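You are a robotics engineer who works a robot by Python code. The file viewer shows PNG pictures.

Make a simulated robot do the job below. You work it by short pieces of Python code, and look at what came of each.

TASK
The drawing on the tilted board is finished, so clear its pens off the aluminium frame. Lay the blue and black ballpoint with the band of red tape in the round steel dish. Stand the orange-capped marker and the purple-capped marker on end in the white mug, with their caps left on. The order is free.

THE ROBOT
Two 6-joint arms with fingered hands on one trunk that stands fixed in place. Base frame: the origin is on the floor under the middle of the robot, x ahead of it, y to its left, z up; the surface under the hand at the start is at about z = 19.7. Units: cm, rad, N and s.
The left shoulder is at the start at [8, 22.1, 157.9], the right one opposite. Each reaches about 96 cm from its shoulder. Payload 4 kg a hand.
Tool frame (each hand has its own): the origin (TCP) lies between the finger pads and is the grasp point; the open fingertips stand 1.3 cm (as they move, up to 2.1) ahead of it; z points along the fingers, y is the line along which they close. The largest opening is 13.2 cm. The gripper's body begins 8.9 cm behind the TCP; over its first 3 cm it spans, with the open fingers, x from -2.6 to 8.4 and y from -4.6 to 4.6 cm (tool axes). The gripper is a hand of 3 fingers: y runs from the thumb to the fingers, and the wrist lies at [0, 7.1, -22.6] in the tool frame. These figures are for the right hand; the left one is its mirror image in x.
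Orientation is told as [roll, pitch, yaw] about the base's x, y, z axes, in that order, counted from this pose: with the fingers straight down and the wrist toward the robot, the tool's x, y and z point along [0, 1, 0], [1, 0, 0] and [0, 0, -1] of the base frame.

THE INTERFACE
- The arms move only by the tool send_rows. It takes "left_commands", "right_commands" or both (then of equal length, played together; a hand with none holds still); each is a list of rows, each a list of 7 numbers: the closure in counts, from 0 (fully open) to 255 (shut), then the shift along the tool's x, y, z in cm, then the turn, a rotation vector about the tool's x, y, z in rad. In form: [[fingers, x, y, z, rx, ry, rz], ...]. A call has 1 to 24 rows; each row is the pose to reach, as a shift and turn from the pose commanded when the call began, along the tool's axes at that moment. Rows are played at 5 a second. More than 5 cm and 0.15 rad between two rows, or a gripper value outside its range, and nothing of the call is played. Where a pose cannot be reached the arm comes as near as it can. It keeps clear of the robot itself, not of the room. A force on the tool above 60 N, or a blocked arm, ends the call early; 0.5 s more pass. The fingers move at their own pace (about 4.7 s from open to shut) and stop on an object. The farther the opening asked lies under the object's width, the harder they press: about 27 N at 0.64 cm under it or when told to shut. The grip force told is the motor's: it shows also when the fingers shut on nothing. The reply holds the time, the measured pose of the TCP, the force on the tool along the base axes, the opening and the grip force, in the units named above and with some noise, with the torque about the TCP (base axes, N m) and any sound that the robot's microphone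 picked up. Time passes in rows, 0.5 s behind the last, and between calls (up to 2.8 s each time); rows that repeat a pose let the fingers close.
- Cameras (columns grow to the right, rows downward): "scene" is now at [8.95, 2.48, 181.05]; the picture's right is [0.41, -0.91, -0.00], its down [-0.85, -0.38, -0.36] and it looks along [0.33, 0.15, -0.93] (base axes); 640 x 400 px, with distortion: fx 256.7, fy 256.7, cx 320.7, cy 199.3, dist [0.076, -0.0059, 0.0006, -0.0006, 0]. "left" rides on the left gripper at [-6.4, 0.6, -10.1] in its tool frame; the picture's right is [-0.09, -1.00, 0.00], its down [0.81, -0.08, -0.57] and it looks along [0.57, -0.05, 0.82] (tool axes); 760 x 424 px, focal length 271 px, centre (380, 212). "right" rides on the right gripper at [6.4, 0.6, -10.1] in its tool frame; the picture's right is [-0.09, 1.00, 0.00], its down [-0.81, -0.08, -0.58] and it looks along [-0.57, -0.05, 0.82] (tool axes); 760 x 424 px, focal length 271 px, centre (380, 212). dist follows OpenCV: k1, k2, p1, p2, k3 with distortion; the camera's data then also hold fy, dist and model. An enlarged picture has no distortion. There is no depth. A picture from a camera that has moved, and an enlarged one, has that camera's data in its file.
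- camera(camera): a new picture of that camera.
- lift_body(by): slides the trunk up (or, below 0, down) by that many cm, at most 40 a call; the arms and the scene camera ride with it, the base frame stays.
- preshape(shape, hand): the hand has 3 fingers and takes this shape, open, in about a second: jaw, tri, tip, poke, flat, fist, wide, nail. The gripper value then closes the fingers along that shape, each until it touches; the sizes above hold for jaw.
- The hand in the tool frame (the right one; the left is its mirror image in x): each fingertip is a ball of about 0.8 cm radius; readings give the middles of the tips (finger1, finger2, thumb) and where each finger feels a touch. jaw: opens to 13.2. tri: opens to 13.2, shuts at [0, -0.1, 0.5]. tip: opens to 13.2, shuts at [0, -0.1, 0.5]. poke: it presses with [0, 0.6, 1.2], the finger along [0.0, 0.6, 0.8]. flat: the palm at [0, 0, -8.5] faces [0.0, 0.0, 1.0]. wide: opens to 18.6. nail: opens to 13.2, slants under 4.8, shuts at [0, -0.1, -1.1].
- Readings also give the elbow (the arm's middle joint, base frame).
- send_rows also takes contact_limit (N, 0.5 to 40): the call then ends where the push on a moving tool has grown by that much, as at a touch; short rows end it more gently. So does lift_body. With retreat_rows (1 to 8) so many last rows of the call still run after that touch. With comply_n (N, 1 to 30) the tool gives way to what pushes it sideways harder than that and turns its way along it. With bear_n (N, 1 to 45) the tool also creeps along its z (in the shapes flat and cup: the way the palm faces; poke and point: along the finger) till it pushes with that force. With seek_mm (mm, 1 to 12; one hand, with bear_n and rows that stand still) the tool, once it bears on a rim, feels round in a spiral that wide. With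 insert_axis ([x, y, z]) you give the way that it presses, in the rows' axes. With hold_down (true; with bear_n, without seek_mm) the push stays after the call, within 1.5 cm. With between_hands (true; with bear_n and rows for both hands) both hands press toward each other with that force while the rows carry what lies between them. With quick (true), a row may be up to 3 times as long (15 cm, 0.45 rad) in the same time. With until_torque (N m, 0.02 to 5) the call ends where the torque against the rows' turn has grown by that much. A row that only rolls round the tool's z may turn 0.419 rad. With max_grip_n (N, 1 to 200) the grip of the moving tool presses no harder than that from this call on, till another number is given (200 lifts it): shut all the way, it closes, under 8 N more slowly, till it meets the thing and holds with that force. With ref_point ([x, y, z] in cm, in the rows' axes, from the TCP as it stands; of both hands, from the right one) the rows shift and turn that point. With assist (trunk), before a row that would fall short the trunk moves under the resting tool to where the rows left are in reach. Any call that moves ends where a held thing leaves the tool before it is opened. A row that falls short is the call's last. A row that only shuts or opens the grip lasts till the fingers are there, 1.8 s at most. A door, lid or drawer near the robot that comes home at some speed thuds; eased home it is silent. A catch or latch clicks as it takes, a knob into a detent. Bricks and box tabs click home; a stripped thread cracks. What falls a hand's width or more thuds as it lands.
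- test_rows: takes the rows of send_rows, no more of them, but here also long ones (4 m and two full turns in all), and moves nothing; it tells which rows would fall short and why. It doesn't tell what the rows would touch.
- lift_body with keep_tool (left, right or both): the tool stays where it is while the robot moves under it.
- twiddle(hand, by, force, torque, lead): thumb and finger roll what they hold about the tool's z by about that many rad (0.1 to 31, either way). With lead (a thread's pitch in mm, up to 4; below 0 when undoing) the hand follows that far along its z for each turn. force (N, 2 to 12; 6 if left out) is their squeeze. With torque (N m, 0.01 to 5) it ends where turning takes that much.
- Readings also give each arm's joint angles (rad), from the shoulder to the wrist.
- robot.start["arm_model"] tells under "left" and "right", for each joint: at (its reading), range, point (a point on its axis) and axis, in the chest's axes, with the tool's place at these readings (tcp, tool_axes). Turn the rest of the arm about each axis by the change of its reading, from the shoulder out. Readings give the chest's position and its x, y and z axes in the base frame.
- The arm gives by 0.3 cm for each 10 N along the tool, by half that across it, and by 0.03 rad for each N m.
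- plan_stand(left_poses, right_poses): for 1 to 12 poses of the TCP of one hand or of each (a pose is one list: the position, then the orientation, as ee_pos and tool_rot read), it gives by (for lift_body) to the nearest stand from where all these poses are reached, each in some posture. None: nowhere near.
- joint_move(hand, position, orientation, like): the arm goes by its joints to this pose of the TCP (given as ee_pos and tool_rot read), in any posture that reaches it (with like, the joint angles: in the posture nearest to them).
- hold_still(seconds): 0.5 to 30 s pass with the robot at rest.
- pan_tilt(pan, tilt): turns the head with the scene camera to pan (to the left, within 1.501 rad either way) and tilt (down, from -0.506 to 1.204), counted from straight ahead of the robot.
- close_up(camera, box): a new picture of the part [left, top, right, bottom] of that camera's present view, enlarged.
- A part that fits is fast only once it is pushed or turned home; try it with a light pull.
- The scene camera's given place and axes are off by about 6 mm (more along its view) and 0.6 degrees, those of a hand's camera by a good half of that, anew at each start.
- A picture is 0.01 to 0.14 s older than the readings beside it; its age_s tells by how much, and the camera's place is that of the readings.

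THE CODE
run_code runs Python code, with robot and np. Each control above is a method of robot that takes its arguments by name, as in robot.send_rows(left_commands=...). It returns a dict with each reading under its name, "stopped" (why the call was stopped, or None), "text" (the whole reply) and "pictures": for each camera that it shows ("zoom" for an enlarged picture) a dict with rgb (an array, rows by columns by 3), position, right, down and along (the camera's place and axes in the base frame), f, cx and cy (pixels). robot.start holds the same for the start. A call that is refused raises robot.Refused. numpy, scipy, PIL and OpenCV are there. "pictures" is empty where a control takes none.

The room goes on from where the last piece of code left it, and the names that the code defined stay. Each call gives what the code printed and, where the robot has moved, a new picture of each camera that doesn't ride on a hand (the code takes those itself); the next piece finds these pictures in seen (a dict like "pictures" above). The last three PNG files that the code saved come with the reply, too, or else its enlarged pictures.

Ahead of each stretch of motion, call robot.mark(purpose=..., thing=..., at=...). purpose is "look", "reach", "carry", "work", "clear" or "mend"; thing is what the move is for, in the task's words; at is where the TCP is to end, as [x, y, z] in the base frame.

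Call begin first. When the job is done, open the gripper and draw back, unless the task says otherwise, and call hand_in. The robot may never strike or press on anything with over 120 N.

Request:
begin()

```text
The code runs in /workdir/runs/start0.
t: 0.0
left_ee_pos: [54.23, 41.09, 94.28]
left_tool_rot: [0.0, 0.003, 0.001]
left_wrist_force: [0.4, -0.1, -0.3]
left_torque: [0.0, -0.02, 0.0]
left_gripper_width: 13.18
left_gripper_force: 0.0
left_shape: jaw
left_fingertips: [[-1.12, 7.47, 0.49], [1.28, 7.42, 0.5], [-0.02, -7.52, 0.34]]
left_joint angles: [0.342, 0.585, 0.0, 0.75, -0.237, -1.99, -0.365]
left_elbow: [30.86, 30.04, 128.9]
right_ee_pos: [66.38, -20.7, 104.43]
right_tool_rot: [-0.001, 0.002, 0.0]
right_wrist_force: [-0.1, 0.1, 0.5]
right_torque: [0.0, 0.0, 0.01]
right_gripper_width: 13.21
right_gripper_force: 0.0
right_shape: jaw
right_fingertips: [[1.22, 7.43, 0.58], [-1.21, 7.41, 0.57], [-0.01, -7.49, 0.42]]
right_joint angles: [-0.019, 0.953, 0.0, 0.372, 0.014, -2.021, 0.021]
right_elbow: [40.74, -21.53, 139.38]
trunk travel left (down, up): [-83.2, 0.8]
chest position: [0.62, 0.08, 157.92]
chest axes: [[1.0, 0.0, -0.0037], [0.0, 1.0, -0.0006], [0.0037, 0.0006, 1.0]]
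head pan, tilt: [0.421, 1.201]
at 0 s; pictures: scene
```

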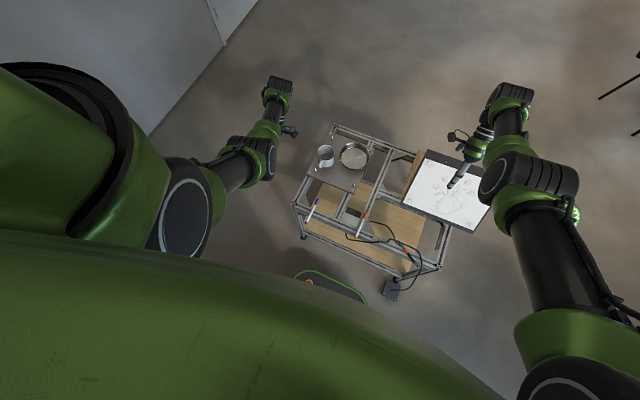

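```python
from PIL import Image
import json
print(robot.start.keys())
print(robot.start['arm_model'])
p=robot.start['pictures']['scene']
print({k:v for k,v in p.items() if k!='rgb'})
r=robot.close_up(camera='scene',box=[280,110,500,310])
z=r['pictures']['zoom']; print(z['rgb'].shape,{k:v for k,v in z.items() if k!='rgb'})
Image.fromarray(z['rgb']).save('z1.png')
for c in ['left','right']:
    r=robot.camera(camera=c)
    Image.fromarray(r['pictures'][c]['rgb']).save(c+'.png')
    print(r['text'])
```

```text
dict_keys(['stopped', 'text', 't', 'left_ee_pos', 'left_tool_rot', 'left_wrist_force', 'left_torque', 'left_gripper_width', 'left_gripper_force', 'left_shape', 'left_fingertips', 'left_joint angles', 'left_elbow', 'right_ee_pos', 'right_tool_rot', 'right_wrist_force', 'right_torque', 'right_gripper_width', 'right_gripper_force', 'right_shape', 'right_fingertips', 'right_joint angles', 'right_elbow', 'trunk travel left (down, up)', 'chest position', 'chest axes', 'head pan, tilt', 'pictures', 'arm_model'])
{'left': {'at': [0.34226, 0.58451, 0.0, 0.74997, -0.23754, -1.99002, -0.36512], 'range': [[-1.8675, 1.8675], [-1.15192, 2.16421], [0.0, 0.0], [0.03491, 2.56563], [-2.86234, 2.86234], [-2.00713, 2.00713], [-3.00197, 3.00197]], 'point': [[7.38, 21.99, 10.41], [7.42, 21.99, 0.05], [13.3, 24.08, -9.31], [30.0, 30.02, -29.04], [39.21, 33.3, -35.26], [60.53, 40.89, -40.62], [56.06, 40.89, -46.01]], 'axis': [[-0.0037, -0.0006, 1.0], [0.3357, -0.942, 0.0007], [0.0, 0.0, 0.0], [0.3357, -0.942, 0.0007], [-0.9166, -0.3265, 0.2307], [0.2752, -0.9339, -0.2283], [0.638, -0.0002, 0.77]], 'slides': [False, False, False, False, False, False, False], 'tcp': [53.6, 40.9, -63.23], 'tool_axes': [[-0.0002, 1.0, 0.0005], [1.0, 0.0002, 0.0062], [0.0062, 0.0005, -1.0]]}, 'right': {'at': [-0.01902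, 0.9526, 0.0, 0.37176, 0.01361, -2.02039, 0.02042], 'range': [[-1.8675, 1.8675], [-1.15192, 2.16421], [0.0, 0.0], [0.03491, 2.56563], [-2.86234, 2.86234], [-2.00713, 2.00713], [-3.00197, 3.00197]], 'point': [[7.38, -22.18, 10.39], [7.42, -22.17, 0.03], [16.61, -21.99, -6.46], [40.24, -21.54, -18.49], [49.95, -21.35, -24.8], [72.52, -20.92, -30.39], [68.05, -20.92, -35.78]], 'axis': [[0.0037, 0.0006, -1.0], [0.019, -0.9998, -0.0005], [0.0, 0.0, 0.0], [0.019, -0.9998, -0.0005], [0.9705, 0.0186, -0.2404], [0.0157, -0.9998, -0.0137], [-0.6385, 0.0005, -0.7696]], 'slides': [False, False, False, False, False, False, False], 'tcp': [65.58, -20.9, -53.0], 'tool_axes': [[0.0, 1.0, 0.0007], [1.0, 0.0, 0.0056], [0.0056, 0.0007, -1.0]]}}
{'position': array([  8.95,   2.48, 181.05]), 'right': array([ 0.4088, -0.9126, -0.001 ]), 'down': array([-0.8519, -0.3812, -0.359 ]), 'along': array([ 0.3273,  0.1476, -0.9333]), 'f': 256.7, 'cx': 320.7, 'cy': 199.3, 'fy': 256.7, 'dist': array([ 0.076 , -0.0059,  0.0006, -0.0006,  0.    ]), 'model': 'radial', 'age_s': 0.049}
(397, 640, 3) {'position': array([  8.95,   2.48, 181.05]), 'right': array([ 0.4088, -0.9126, -0.001 ]), 'down': array([-0.8519, -0.3812, -0.359 ]), 'along': array([ 0.3273,  0.1476, -0.9333]), 'f': 516.2, 'cx': 186.1, 'cy': 177.6, 'age_s': 0.049}
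taken
taken
at 0 s; pictures: z1.png, left.png, right.png
```

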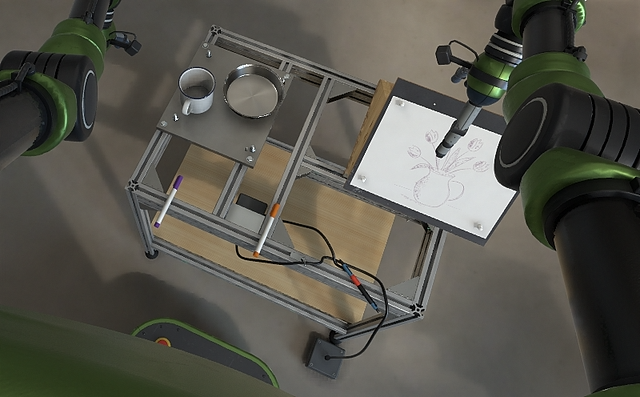

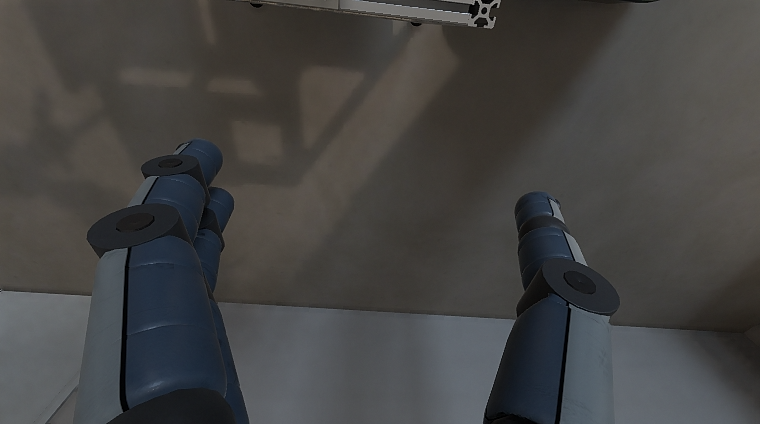

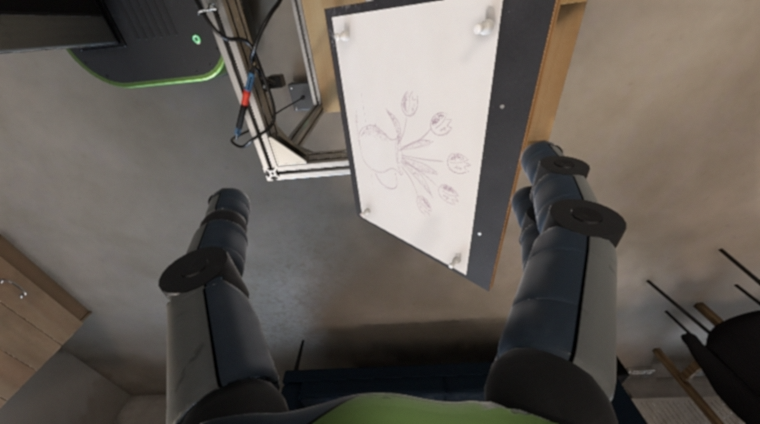

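```python
def zoom(cam,box,name=None,scale=1):
    r=robot.close_up(camera=cam,box=list(box))
    z=r['pictures']['zoom']
    if name:
        im=Image.fromarray(z['rgb'])
        if scale!=1: im=im.resize((int(im.width*scale),int(im.height*scale)),Image.LANCZOS)
        im.save(name)
    return z
def info(z): print(z['rgb'].shape,{k:v for k,v in z.items() if k!='rgb'})
zA=zoom('scene',[288,180,388,242],'zA.png',2);info(zA)
zB=zoom('scene',[365,215,465,277],'zB.png',2);info(zB)
zC=zoom('scene',[295,125,395,187],'zC.png',2);info(zC)
```

```text
(397, 640, 3) {'position': array([  8.95,   2.48, 181.05]), 'right': array([ 0.4088, -0.9126, -0.001 ]), 'down': array([-0.8519, -0.3812, -0.359 ]), 'along': array([ 0.3273,  0.1476, -0.9333]), 'f': 1645.6, 'cx': 209.9, 'cy': 123.7, 'age_s': 0.049}
(397, 640, 3) {'position': array([  8.95,   2.48, 181.05]), 'right': array([ 0.4088, -0.9126, -0.001 ]), 'down': array([-0.8519, -0.3812, -0.359 ]), 'along': array([ 0.3273,  0.1476, -0.9333]), 'f': 1651.9, 'cx': -275.8, 'cy': -98.7, 'age_s': 0.049}
(397, 640, 3) {'position': array([  8.95,   2.48, 181.05]), 'right': array([ 0.4088, -0.9126, -0.001 ]), 'down': array([-0.8519, -0.3812, -0.359 ]), 'along': array([ 0.3273,  0.1476, -0.9333]), 'f': 1650.8, 'cx': 165.1, 'cy': 475.1, 'age_s': 0.049}
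at 0 s; pictures: zA.png, zB.png, zC.png
```

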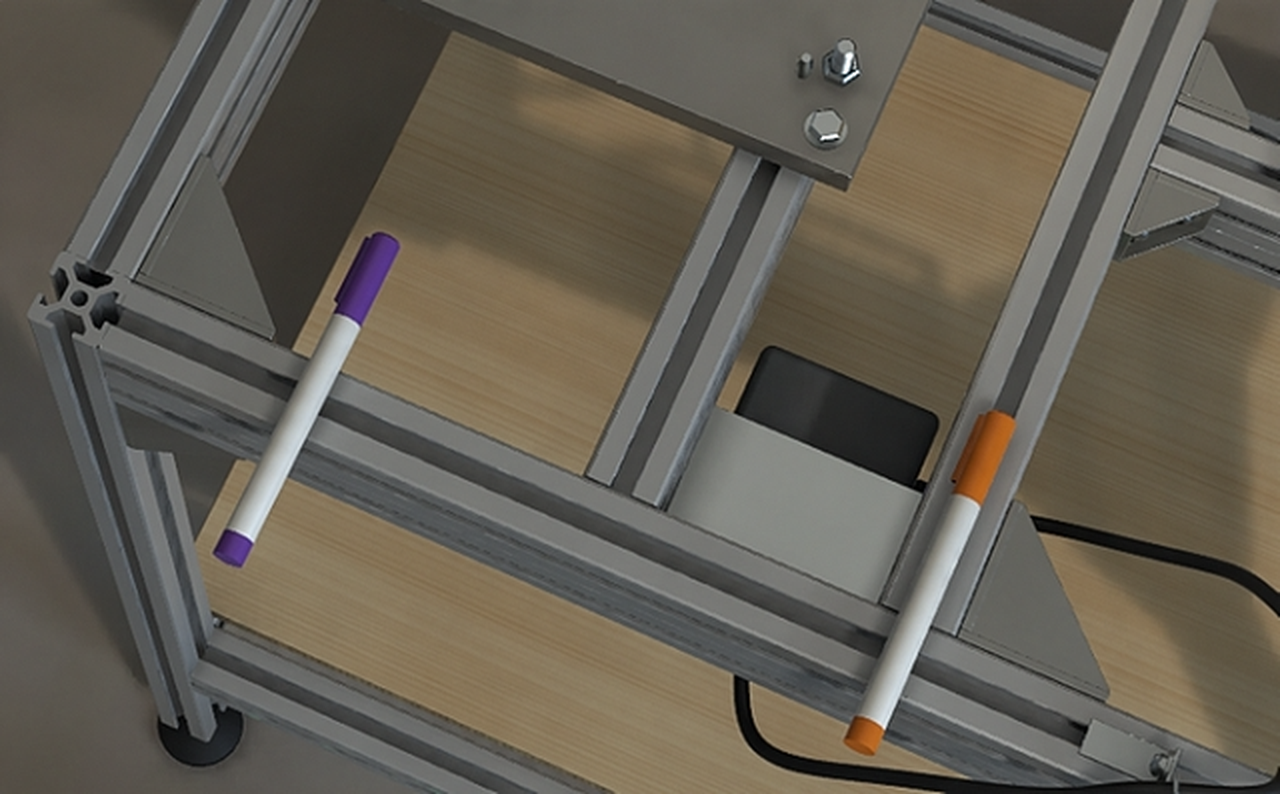

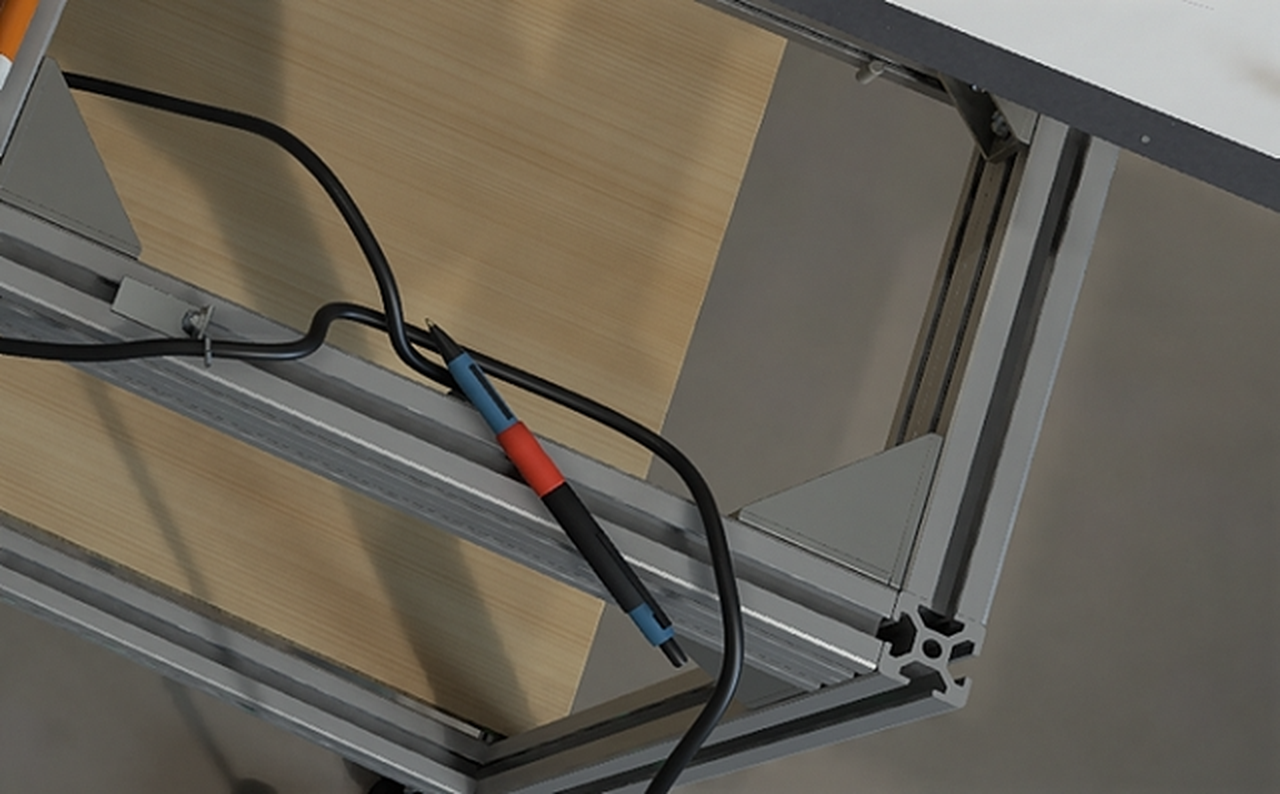

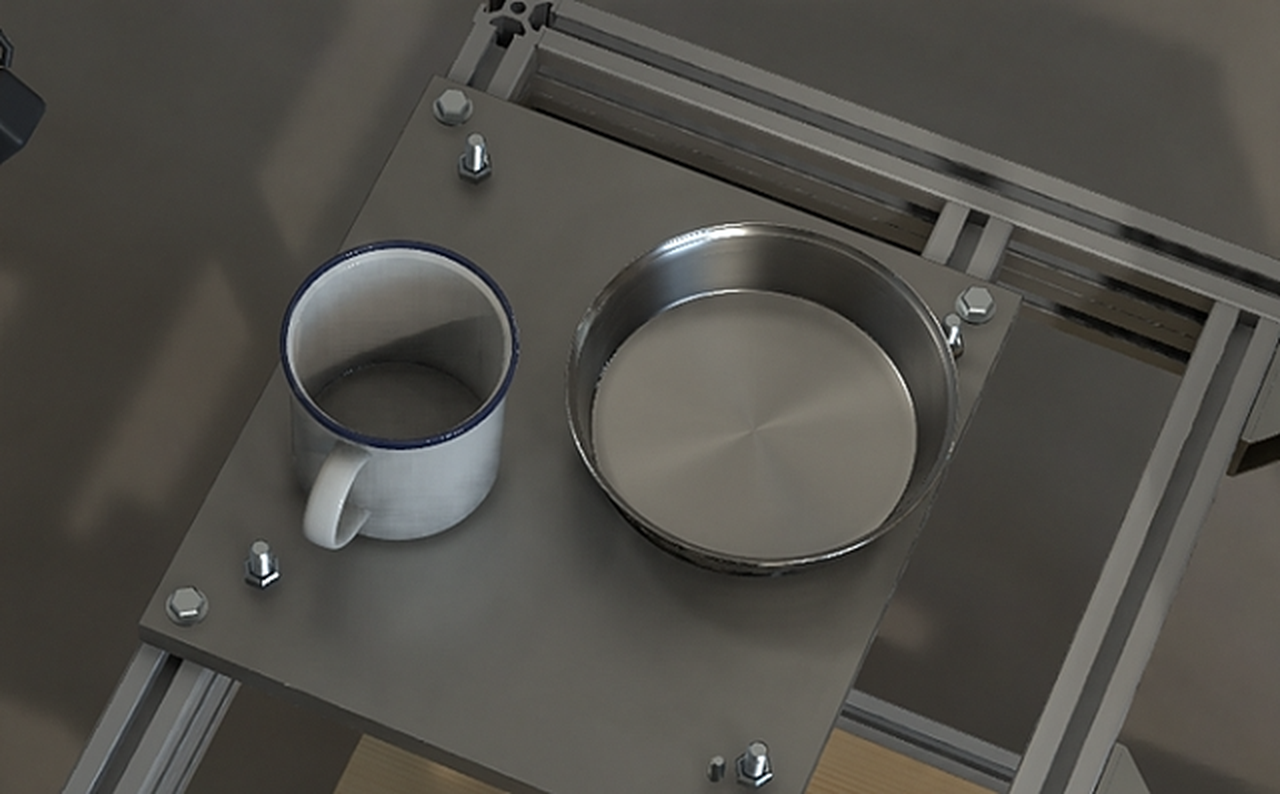

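```python
zR=zoom('right',[170,0,370,200],'zR.png',2);info(zR)
zL=zoom('left',[400,0,540,78],'zL.png',1);info(zL)
zR2=zoom('right',[185,55,325,185],'zR2.png',2);info(zR2)
```

```text
(424, 760, 3) {'position': array([ 66.94, -14.32, 114.51]), 'right': array([ 9.958e-01, -9.190e-02, -6.000e-04]), 'down': array([-0.0748, -0.8148,  0.5748]), 'along': array([-0.0533, -0.5724, -0.8182]), 'f': 574.6, 'cx': 613.2, 'cy': 449.4, 'age_s': 0.018}
(424, 760, 3) {'position': array([ 55.03,  34.45, 104.33]), 'right': array([-0.9957, -0.0932,  0.001 ]), 'down': array([-0.0757,  0.8147,  0.575 ]), 'along': array([-0.0544,  0.5723, -0.8182]), 'f': 1471.5, 'cx': -108.6, 'cy': 1150.9, 'age_s': 0.025}
(424, 760, 3) {'position': array([ 66.94, -14.32, 114.51]), 'right': array([ 9.958e-01, -9.190e-02, -6.000e-04]), 'down': array([-0.0748, -0.8148,  0.5748]), 'along': array([-0.0533, -0.5724, -0.8182]), 'f': 884.1, 'cx': 787.7, 'cy': 512.1, 'age_s': 0.018}
at 0 s; pictures: zR.png, zL.png, zR2.png
```

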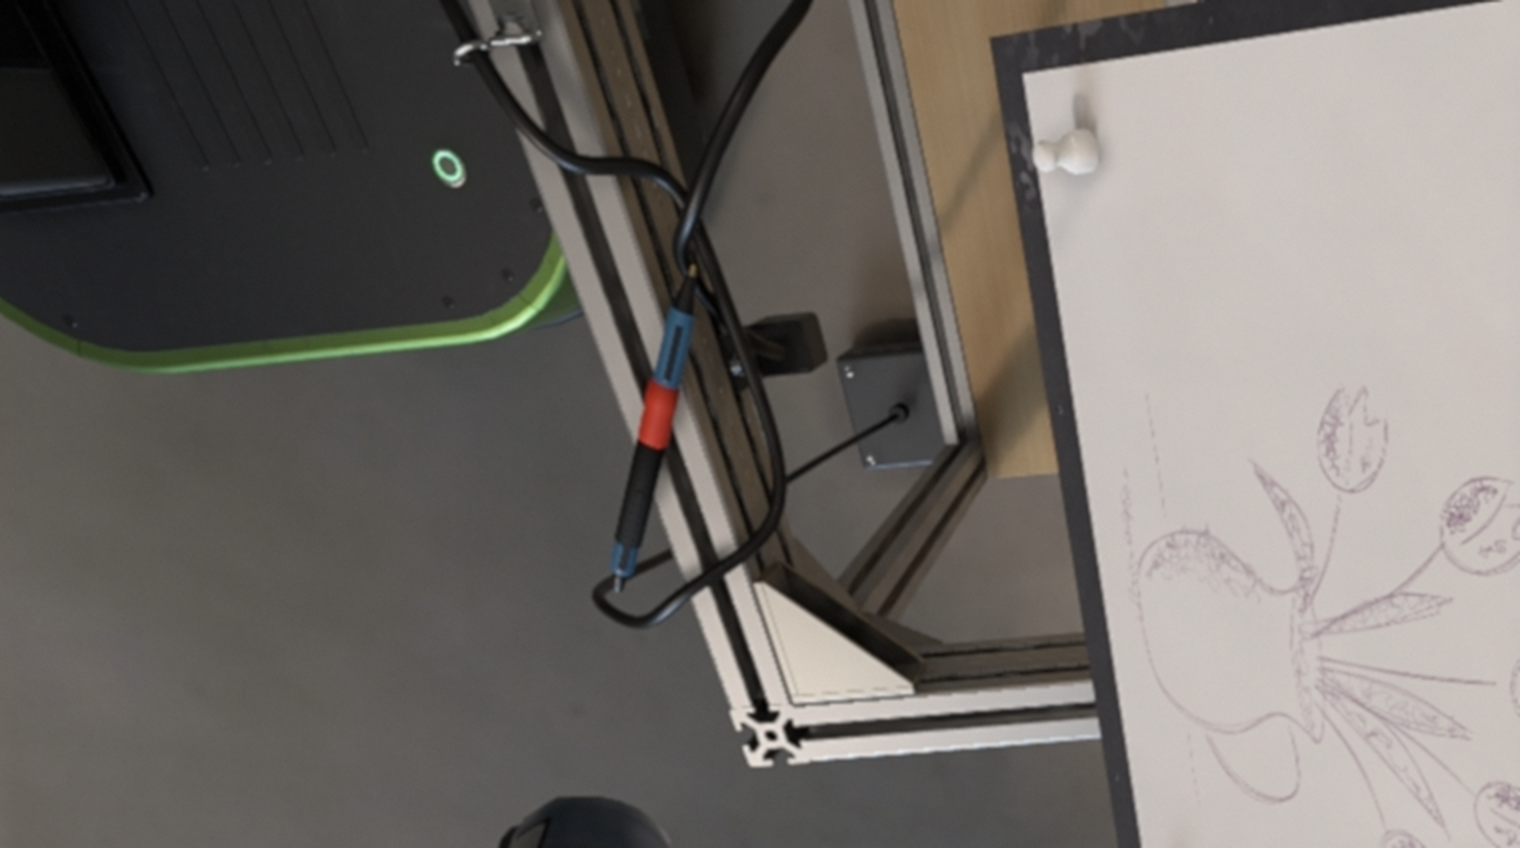

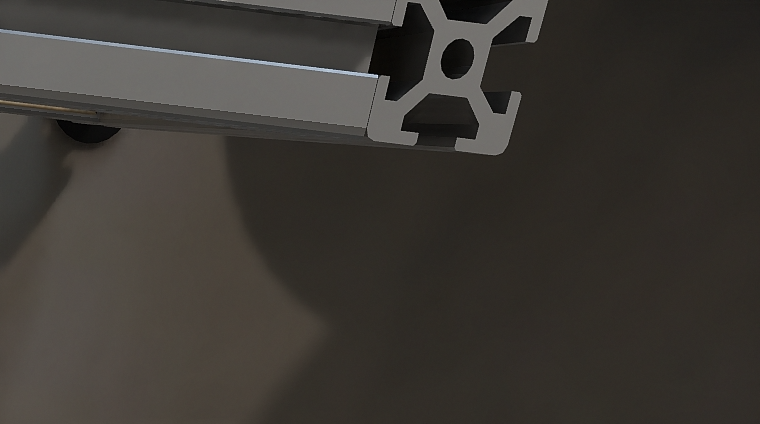

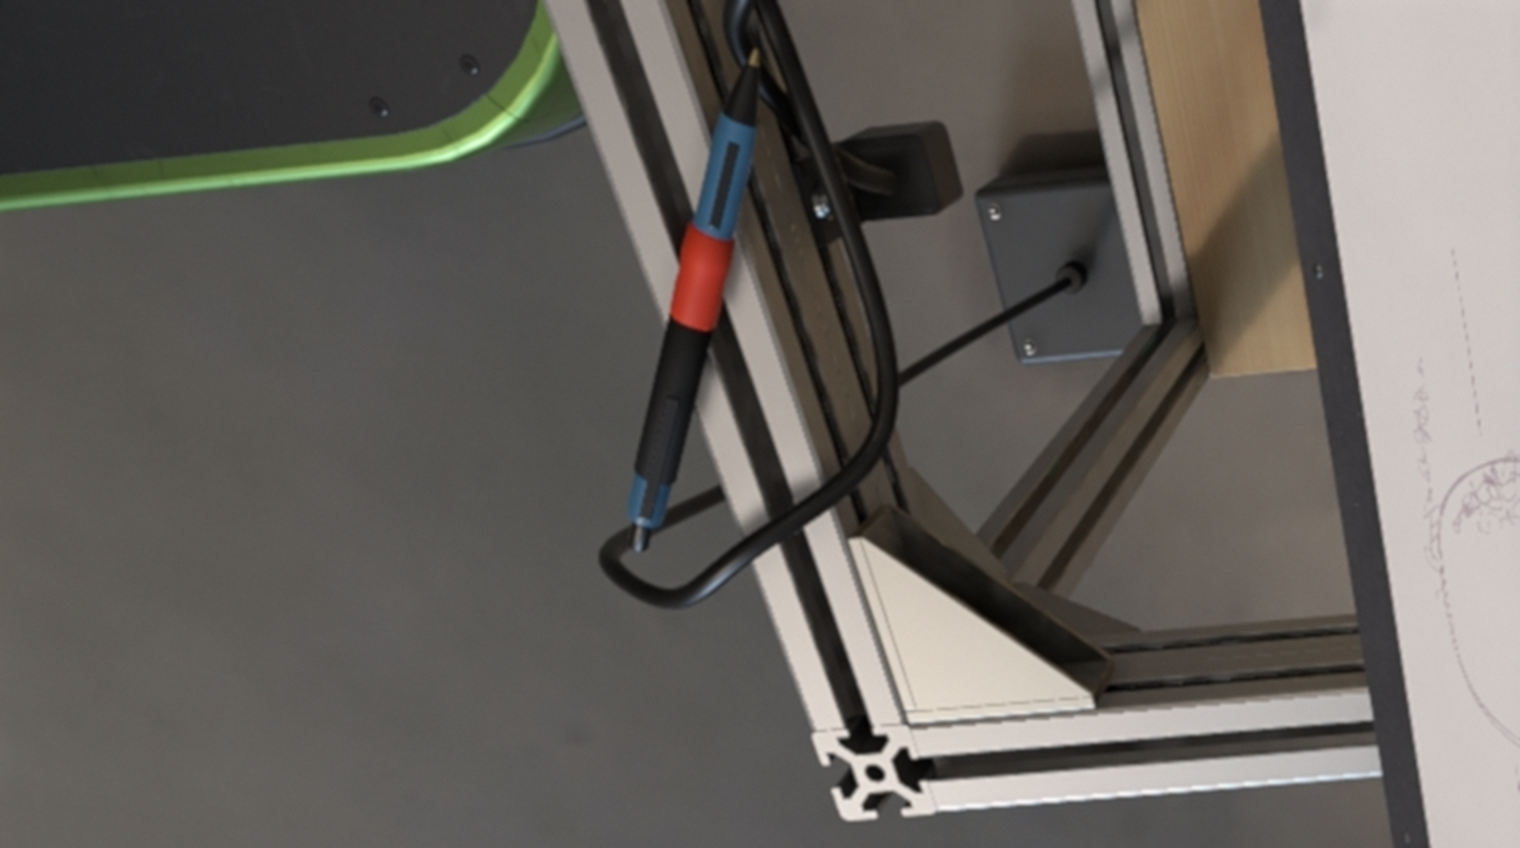

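```python
np.set_printoptions(precision=3,suppress=True)
def ray(z,u,v,s=1):
    u=(u+0.5)/s-0.5; v=(v+0.5)/s-0.5
    d=np.array(z['along'])+np.array(z['right'])*(u-z['cx'])/z['f']+np.array(z['down'])*(v-z['cy'])/z['f']
    return np.array(z['position'],float),d/np.linalg.norm(d)
def tri(*rays):
    A=np.zeros((3,3));b=np.zeros(3)
    for o,d in rays:
        M=np.eye(3)-np.outer(d,d);A+=M;b+=M@o
    p=np.linalg.solve(A,b)
    return p,[round(float(np.linalg.norm(np.cross(p-o,d))),2) for o,d in rays]
def atz(r,z):
    o,d=r; return o+d*(z-o[2])/d[2]
def proj(z,p,s=1):
    q=np.array(p)-z['position']; w=q@z['along']
    return np.array([(z['cx']+z['f']*(q@z['right'])/w+0.5)*s-0.5,(z['cy']+z['f']*(q@z['down'])/w+0.5)*s-0.5])
print('right post',tri(ray(zB,932,649,2),ray(zR2,875,773,2)))
print('left post',tri(ray(zA,79,298,2),ray(zL,457,58)))
print('tip',tri(ray(zB,428,320,2),ray(zR2,756,49,2)))
print('end',tri(ray(zB,681,664,2),ray(zR2,639,548,2)))
print('red1',tri(ray(zB,510,430,2),ray(zR2,710,234,2)))
print('red2',tri(ray(zB,552,488,2),ray(zR2,692,324,2)))
```

```text
right post (array([ 42.314, -38.289,  63.874]), [0.31, 0.31])
left post (array([42.78 , 32.093, 64.047]), [0.16, 0.16])
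tip (array([ 46.049, -18.397,  64.738]), [0.57, 0.57])
end (array([ 38.133, -30.272,  64.612]), [0.34, 0.34])
red1 (array([ 43.411, -22.319,  64.842]), [0.46, 0.46])
red2 (array([ 42.075, -24.381,  64.763]), [0.37, 0.37])
at 0 s; pictures: none, as the robot has not moved
```

```python
H=64.0
for n,uv in dict(pcap=(385,240),pcapend=(348,318),pendb=(237,535),pend=(229,558),ocap=(1000,417),ocapend=(968,497),oend=(861,741)).items():
    print(n,atz(ray(zA,*uv,2),H+0.7))
for n,uv in dict(a=(340,372),b=(313,428),c=(585,475),d=(120,285),e=(100,335),f=(880,603),g=(960,632),h=(1128,0),i=(1212,0),j=(1109,697),k=(1020,502)).items():
    print(n,atz(ray(zA,*uv,2),H))
zP=zoom('scene',[296,192,336,230],'zP.png',2);info(zP)
zO=zoom('scene',[342,206,382,244],'zO.png',2);info(zO)
zM=zoom('scene',[310,138,375,178],'zM.png',2);info(zM)
```

```text
pcap [49.499 22.233 64.7  ]
pcapend [46.068 22.206 64.7  ]
pendb [36.72  22.404 64.7  ]
pend [35.812 22.299 64.7  ]
ocap [52.406 -1.52  64.7  ]
ocapend [49.022 -1.531 64.7  ]
oend [38.933 -1.257 64.7  ]
a [44.208 21.703 64.   ]
b [41.79  21.703 64.   ]
c [44.253 11.719 64.   ]
d [43.968 30.776 64.   ]
e [41.85  30.582 64.   ]
f [44.165 -0.048 64.   ]
g [44.342 -3.105 64.   ]
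h [70.849 -0.092 64.   ]
i [72.195 -3.1   64.   ]
j [44.285 -8.883 64.   ]
k [49.868 -3.38  64.   ]
(397, 640, 3) {'position': array([  8.95,   2.48, 181.05]), 'right': array([ 0.409, -0.913, -0.001]), 'down': array([-0.852, -0.381, -0.359]), 'along': array([ 0.327,  0.148, -0.933]), 'f': 2684.8, 'cx': 368.8, 'cy': 76.3, 'age_s': 0.049}
(397, 640, 3) {'position': array([  8.95,   2.48, 181.05]), 'right': array([ 0.409, -0.913, -0.001]), 'down': array([-0.852, -0.381, -0.359]), 'along': array([ 0.327,  0.148, -0.933]), 'f': 2690.4, 'cx': -111.1, 'cy': -70.1, 'age_s': 0.049}
(397, 640, 3) {'position': array([  8.95,   2.48, 181.05]), 'right': array([ 0.409, -0.913, -0.001]), 'down': array([-0.852, -0.381, -0.359]), 'along': array([ 0.327,  0.148, -0.933]), 'f': 2535.2, 'cx': 105.4, 'cy': 604.4, 'age_s': 0.049}
at 0 s; pictures: zP.png, zO.png, zM.png
```

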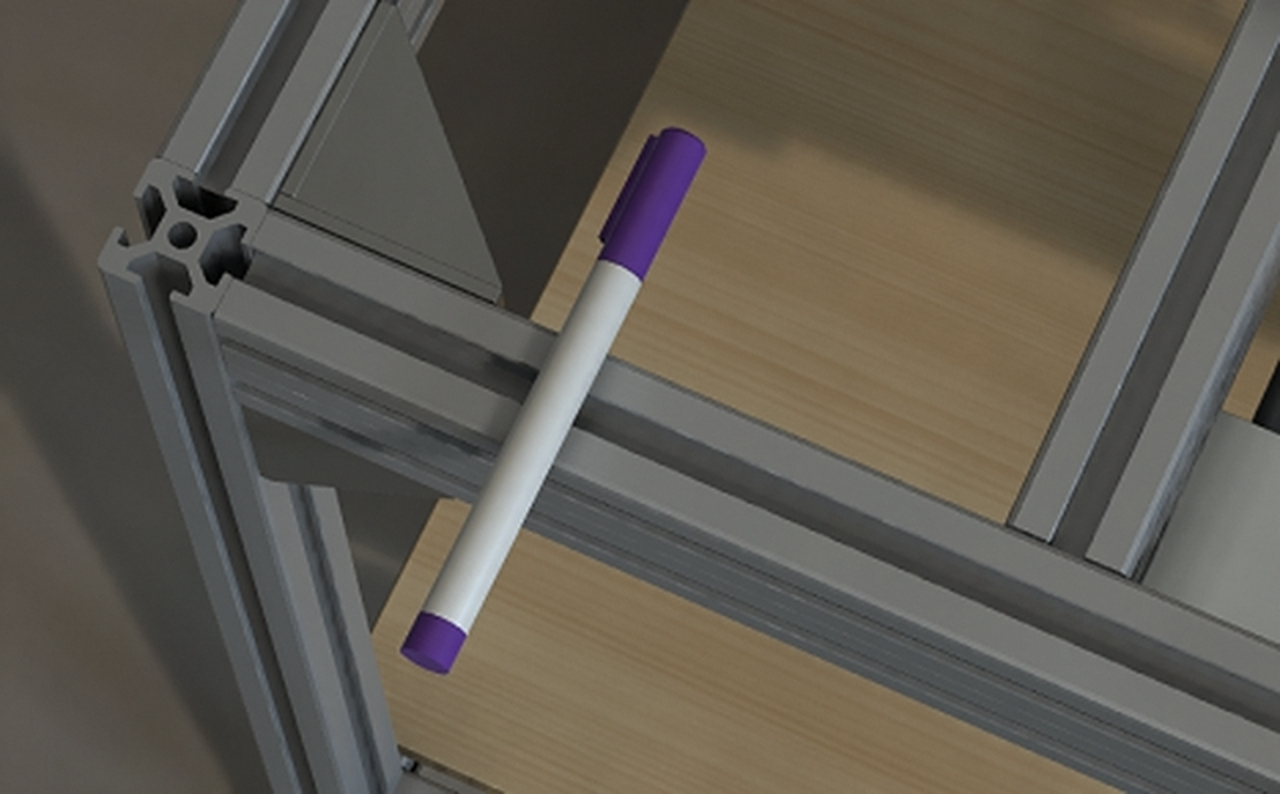

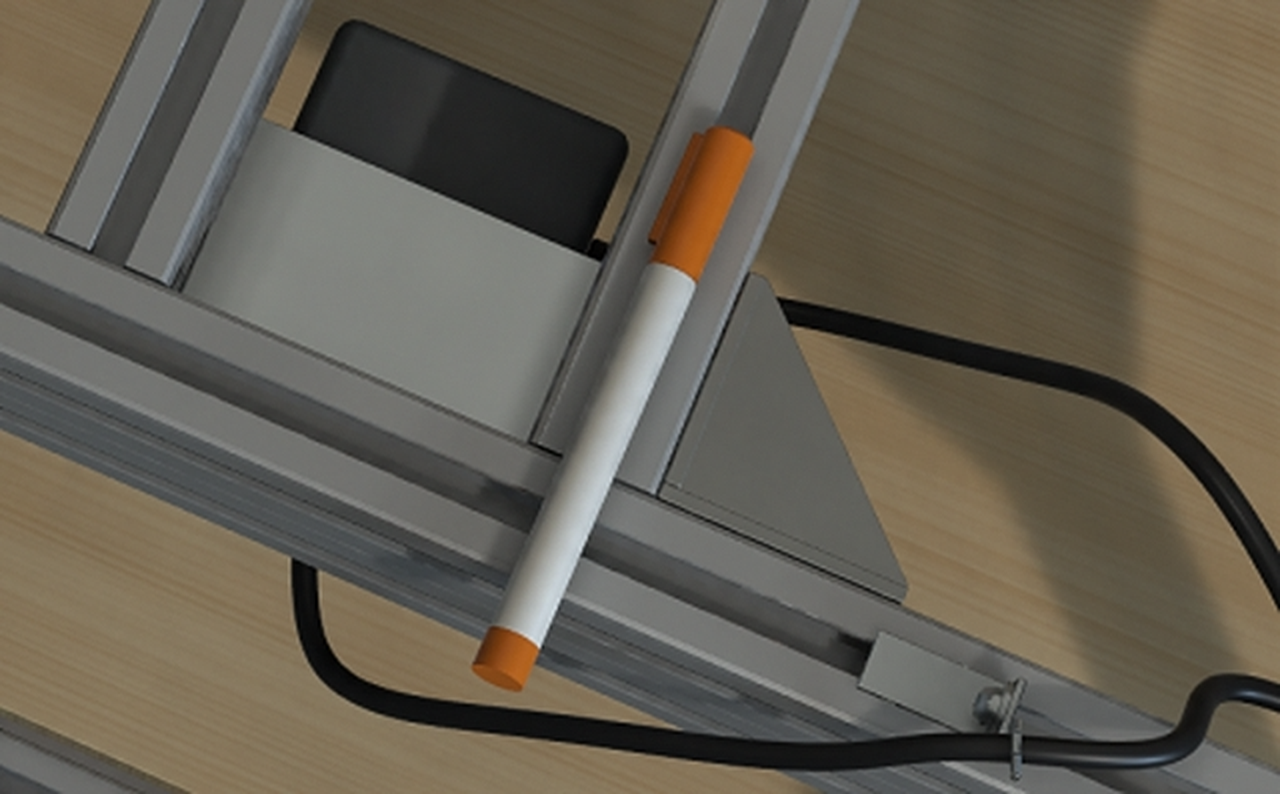

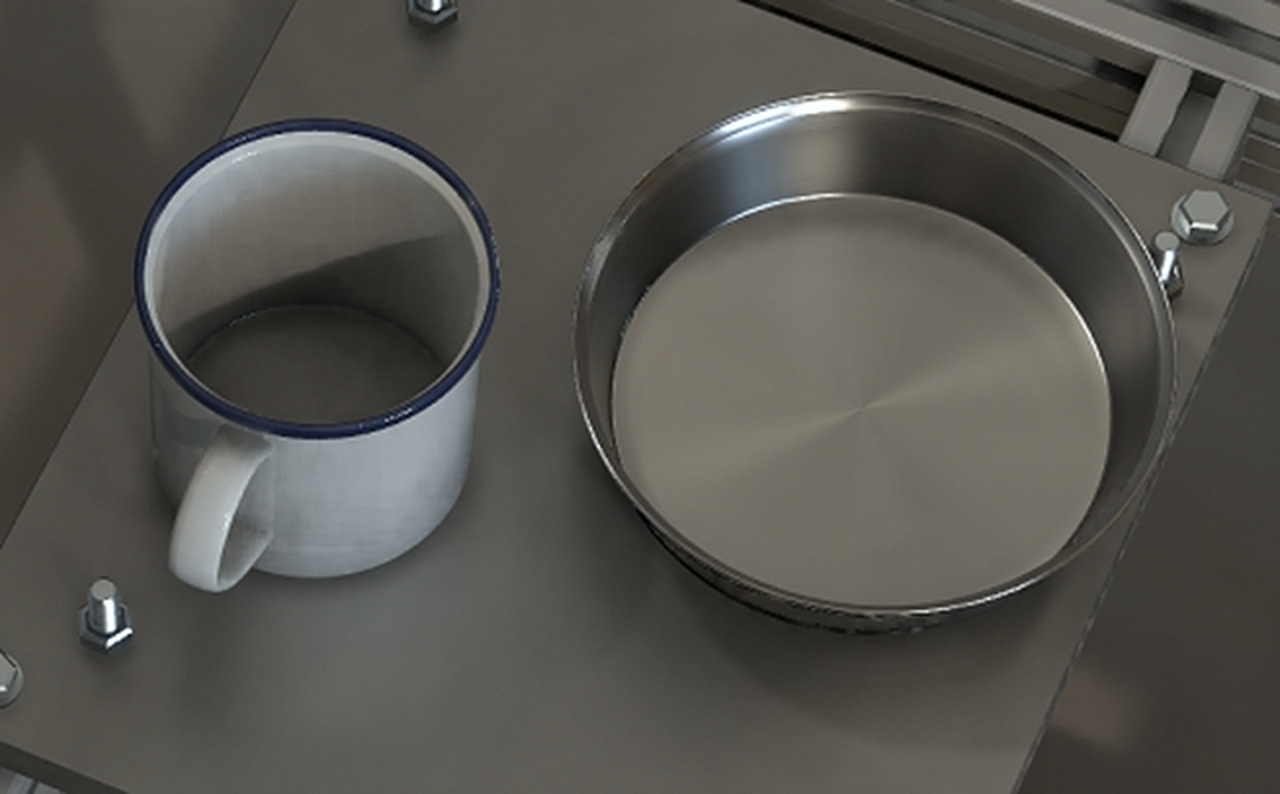

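```python
def fitc(P):
    P=np.array(P)[:,:2];A=np.c_[2*P,np.ones(len(P))];s=np.linalg.lstsq(A,(P**2).sum(1),rcond=None)[0]
    r=np.sqrt(s[2]+s[0]**2+s[1]**2);return s[:2],r,np.abs(np.linalg.norm(P-s[:2],axis=1)-r).max()
mugrim=[(317,118),(135,280),(501,275),(320,439),(200,150),(445,165),(190,392),(450,385)]
mugbot=[(320,577),(400,558),(450,515),(260,570),(165,495)]
dishrim=[(850,91),(573,345),(1179,375),(890,617),(700,140),(1080,180),(1080,555),(660,525)]
dishbot=[(840,194),(613,400),(1111,410),(700,242),(1020,250),(1060,545),(680,535)]
for z in [71,72,73,74,75]: print('mugrim',z,fitc([atz(ray(zM,*uv,2),z) for uv in mugrim]))
for z in [65,65.5]: print('mugbot',z,fitc([atz(ray(zM,*uv,2),z) for uv in mugbot]))
for z in [67,68,69,70]: print('dishrim',z,fitc([atz(ray(zM,*uv,2),z) for uv in dishrim]))
for z in [65,65.3]: print('dishbot',z,fitc([atz(ray(zM,*uv,2),z) for uv in dishbot]),atz(ray(zM,861,410,2),z))
for n,uv in dict(pcap=(683,140),pcapend=(620,270),pend=(426,660),l=(500,450),r=(549,470),cl=(628,205),cr=(668,225)).items():
    print(n,atz(ray(zP,*uv,2),H+0.62))
for n,uv in dict(pcap=(731,137),pcapend=(675,275),pend=(497,677),l=(560,465),r=(610,486)).items():
    print(n,atz(ray(zO,*uv,2),H+0.62))
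zB2=zoom('scene',[392,235,428,272],'zB2.png',2);info(zB2)
zR3=zoom('right',[220,62,275,142],'zR3.png',2);info(zR3)
zD=zoom('scene',[380,130,520,250],'zD.png',2);info(zD)
```

```text
mugrim 71 (array([71.48 , 27.728]), np.float64(4.603217676034605), np.float64(0.06581315123052445))
mugrim 72 (array([70.912, 27.498]), np.float64(4.561389255535805), np.float64(0.0652151216861876))
mugrim 73 (array([70.343, 27.269]), np.float64(4.519560835036887), np.float64(0.06461709214189337))
mugrim 74 (array([69.775, 27.039]), np.float64(4.477732414535511), np.float64(0.06401906259992618))
mugrim 75 (array([69.207, 26.81 ]), np.float64(4.435903994035402), np.float64(0.06342103305679014))
mugbot 65 (array([70.566, 27.278]), np.float64(4.301754531588554), np.float64(0.024059183442552978))
mugbot 65.5 (array([70.3  , 27.171]), np.float64(4.283220475012182), np.float64(0.023955524745430168))
dishrim 67 (array([77.589, 14.593]), np.float64(7.7151624878449905), np.float64(0.1504141439500426))
dishrim 68 (array([76.987, 14.487]), np.float64(7.647515293738455), np.float64(0.1490953000746389))
dishrim 69 (array([76.385, 14.38 ]), np.float64(7.579868099632193), np.float64(0.14777645619932844))
dishrim 70 (array([75.783, 14.274]), np.float64(7.512220905525586), np.float64(0.14645761232375065))
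dishbot 65 (array([77.178, 14.497]), np.float64(6.396466504843296), np.float64(0.14688166858603235)) [76.975 14.492 65.   ]
dishbot 65.3 (array([77.001, 14.466]), np.float64(6.379931046407825), np.float64(0.14650196586637954)) [76.799 14.461 65.3  ]
pcap [49.555 22.196 64.62 ]
pcapend [46.036 22.197 64.62 ]
pend [35.81  22.303 64.62 ]
l [40.964 22.879 64.62 ]
r [40.987 21.661 64.62 ]
cl [47.565 22.693 64.62 ]
cr [47.494 21.644 64.62 ]
pcap [52.476 -1.628 64.62 ]
pcapend [48.898 -1.622 64.62 ]
pend [38.72  -1.309 64.62 ]
l [43.737 -0.846 64.62 ]
r [43.744 -2.031 64.62 ]
(397, 640, 3) {'position': array([  8.95,   2.48, 181.05]), 'right': array([ 0.409, -0.913, -0.001]), 'down': array([-0.852, -0.381, -0.359]), 'along': array([ 0.327,  0.148, -0.933]), 'f': 2776.8, 'cx': -634.3, 'cy': -380.7, 'age_s': 0.049}
(424, 760, 3) {'position': array([ 66.94, -14.32, 114.51]), 'right': array([ 0.996, -0.092, -0.001]), 'down': array([-0.075, -0.815,  0.575]), 'along': array([-0.053, -0.572, -0.818]), 'f': 1436.6, 'cx': 1082.2, 'cy': 795.0, 'age_s': 0.018}
(397, 640, 3) {'position': array([  8.95,   2.48, 181.05]), 'right': array([ 0.409, -0.913, -0.001]), 'down': array([-0.852, -0.381, -0.359]), 'along': array([ 0.327,  0.148, -0.933]), 'f': 855.4, 'cx': -97.5, 'cy': 228.9, 'age_s': 0.049}
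at 0 s; pictures: zB2.png, zR3.png, zD.png
```

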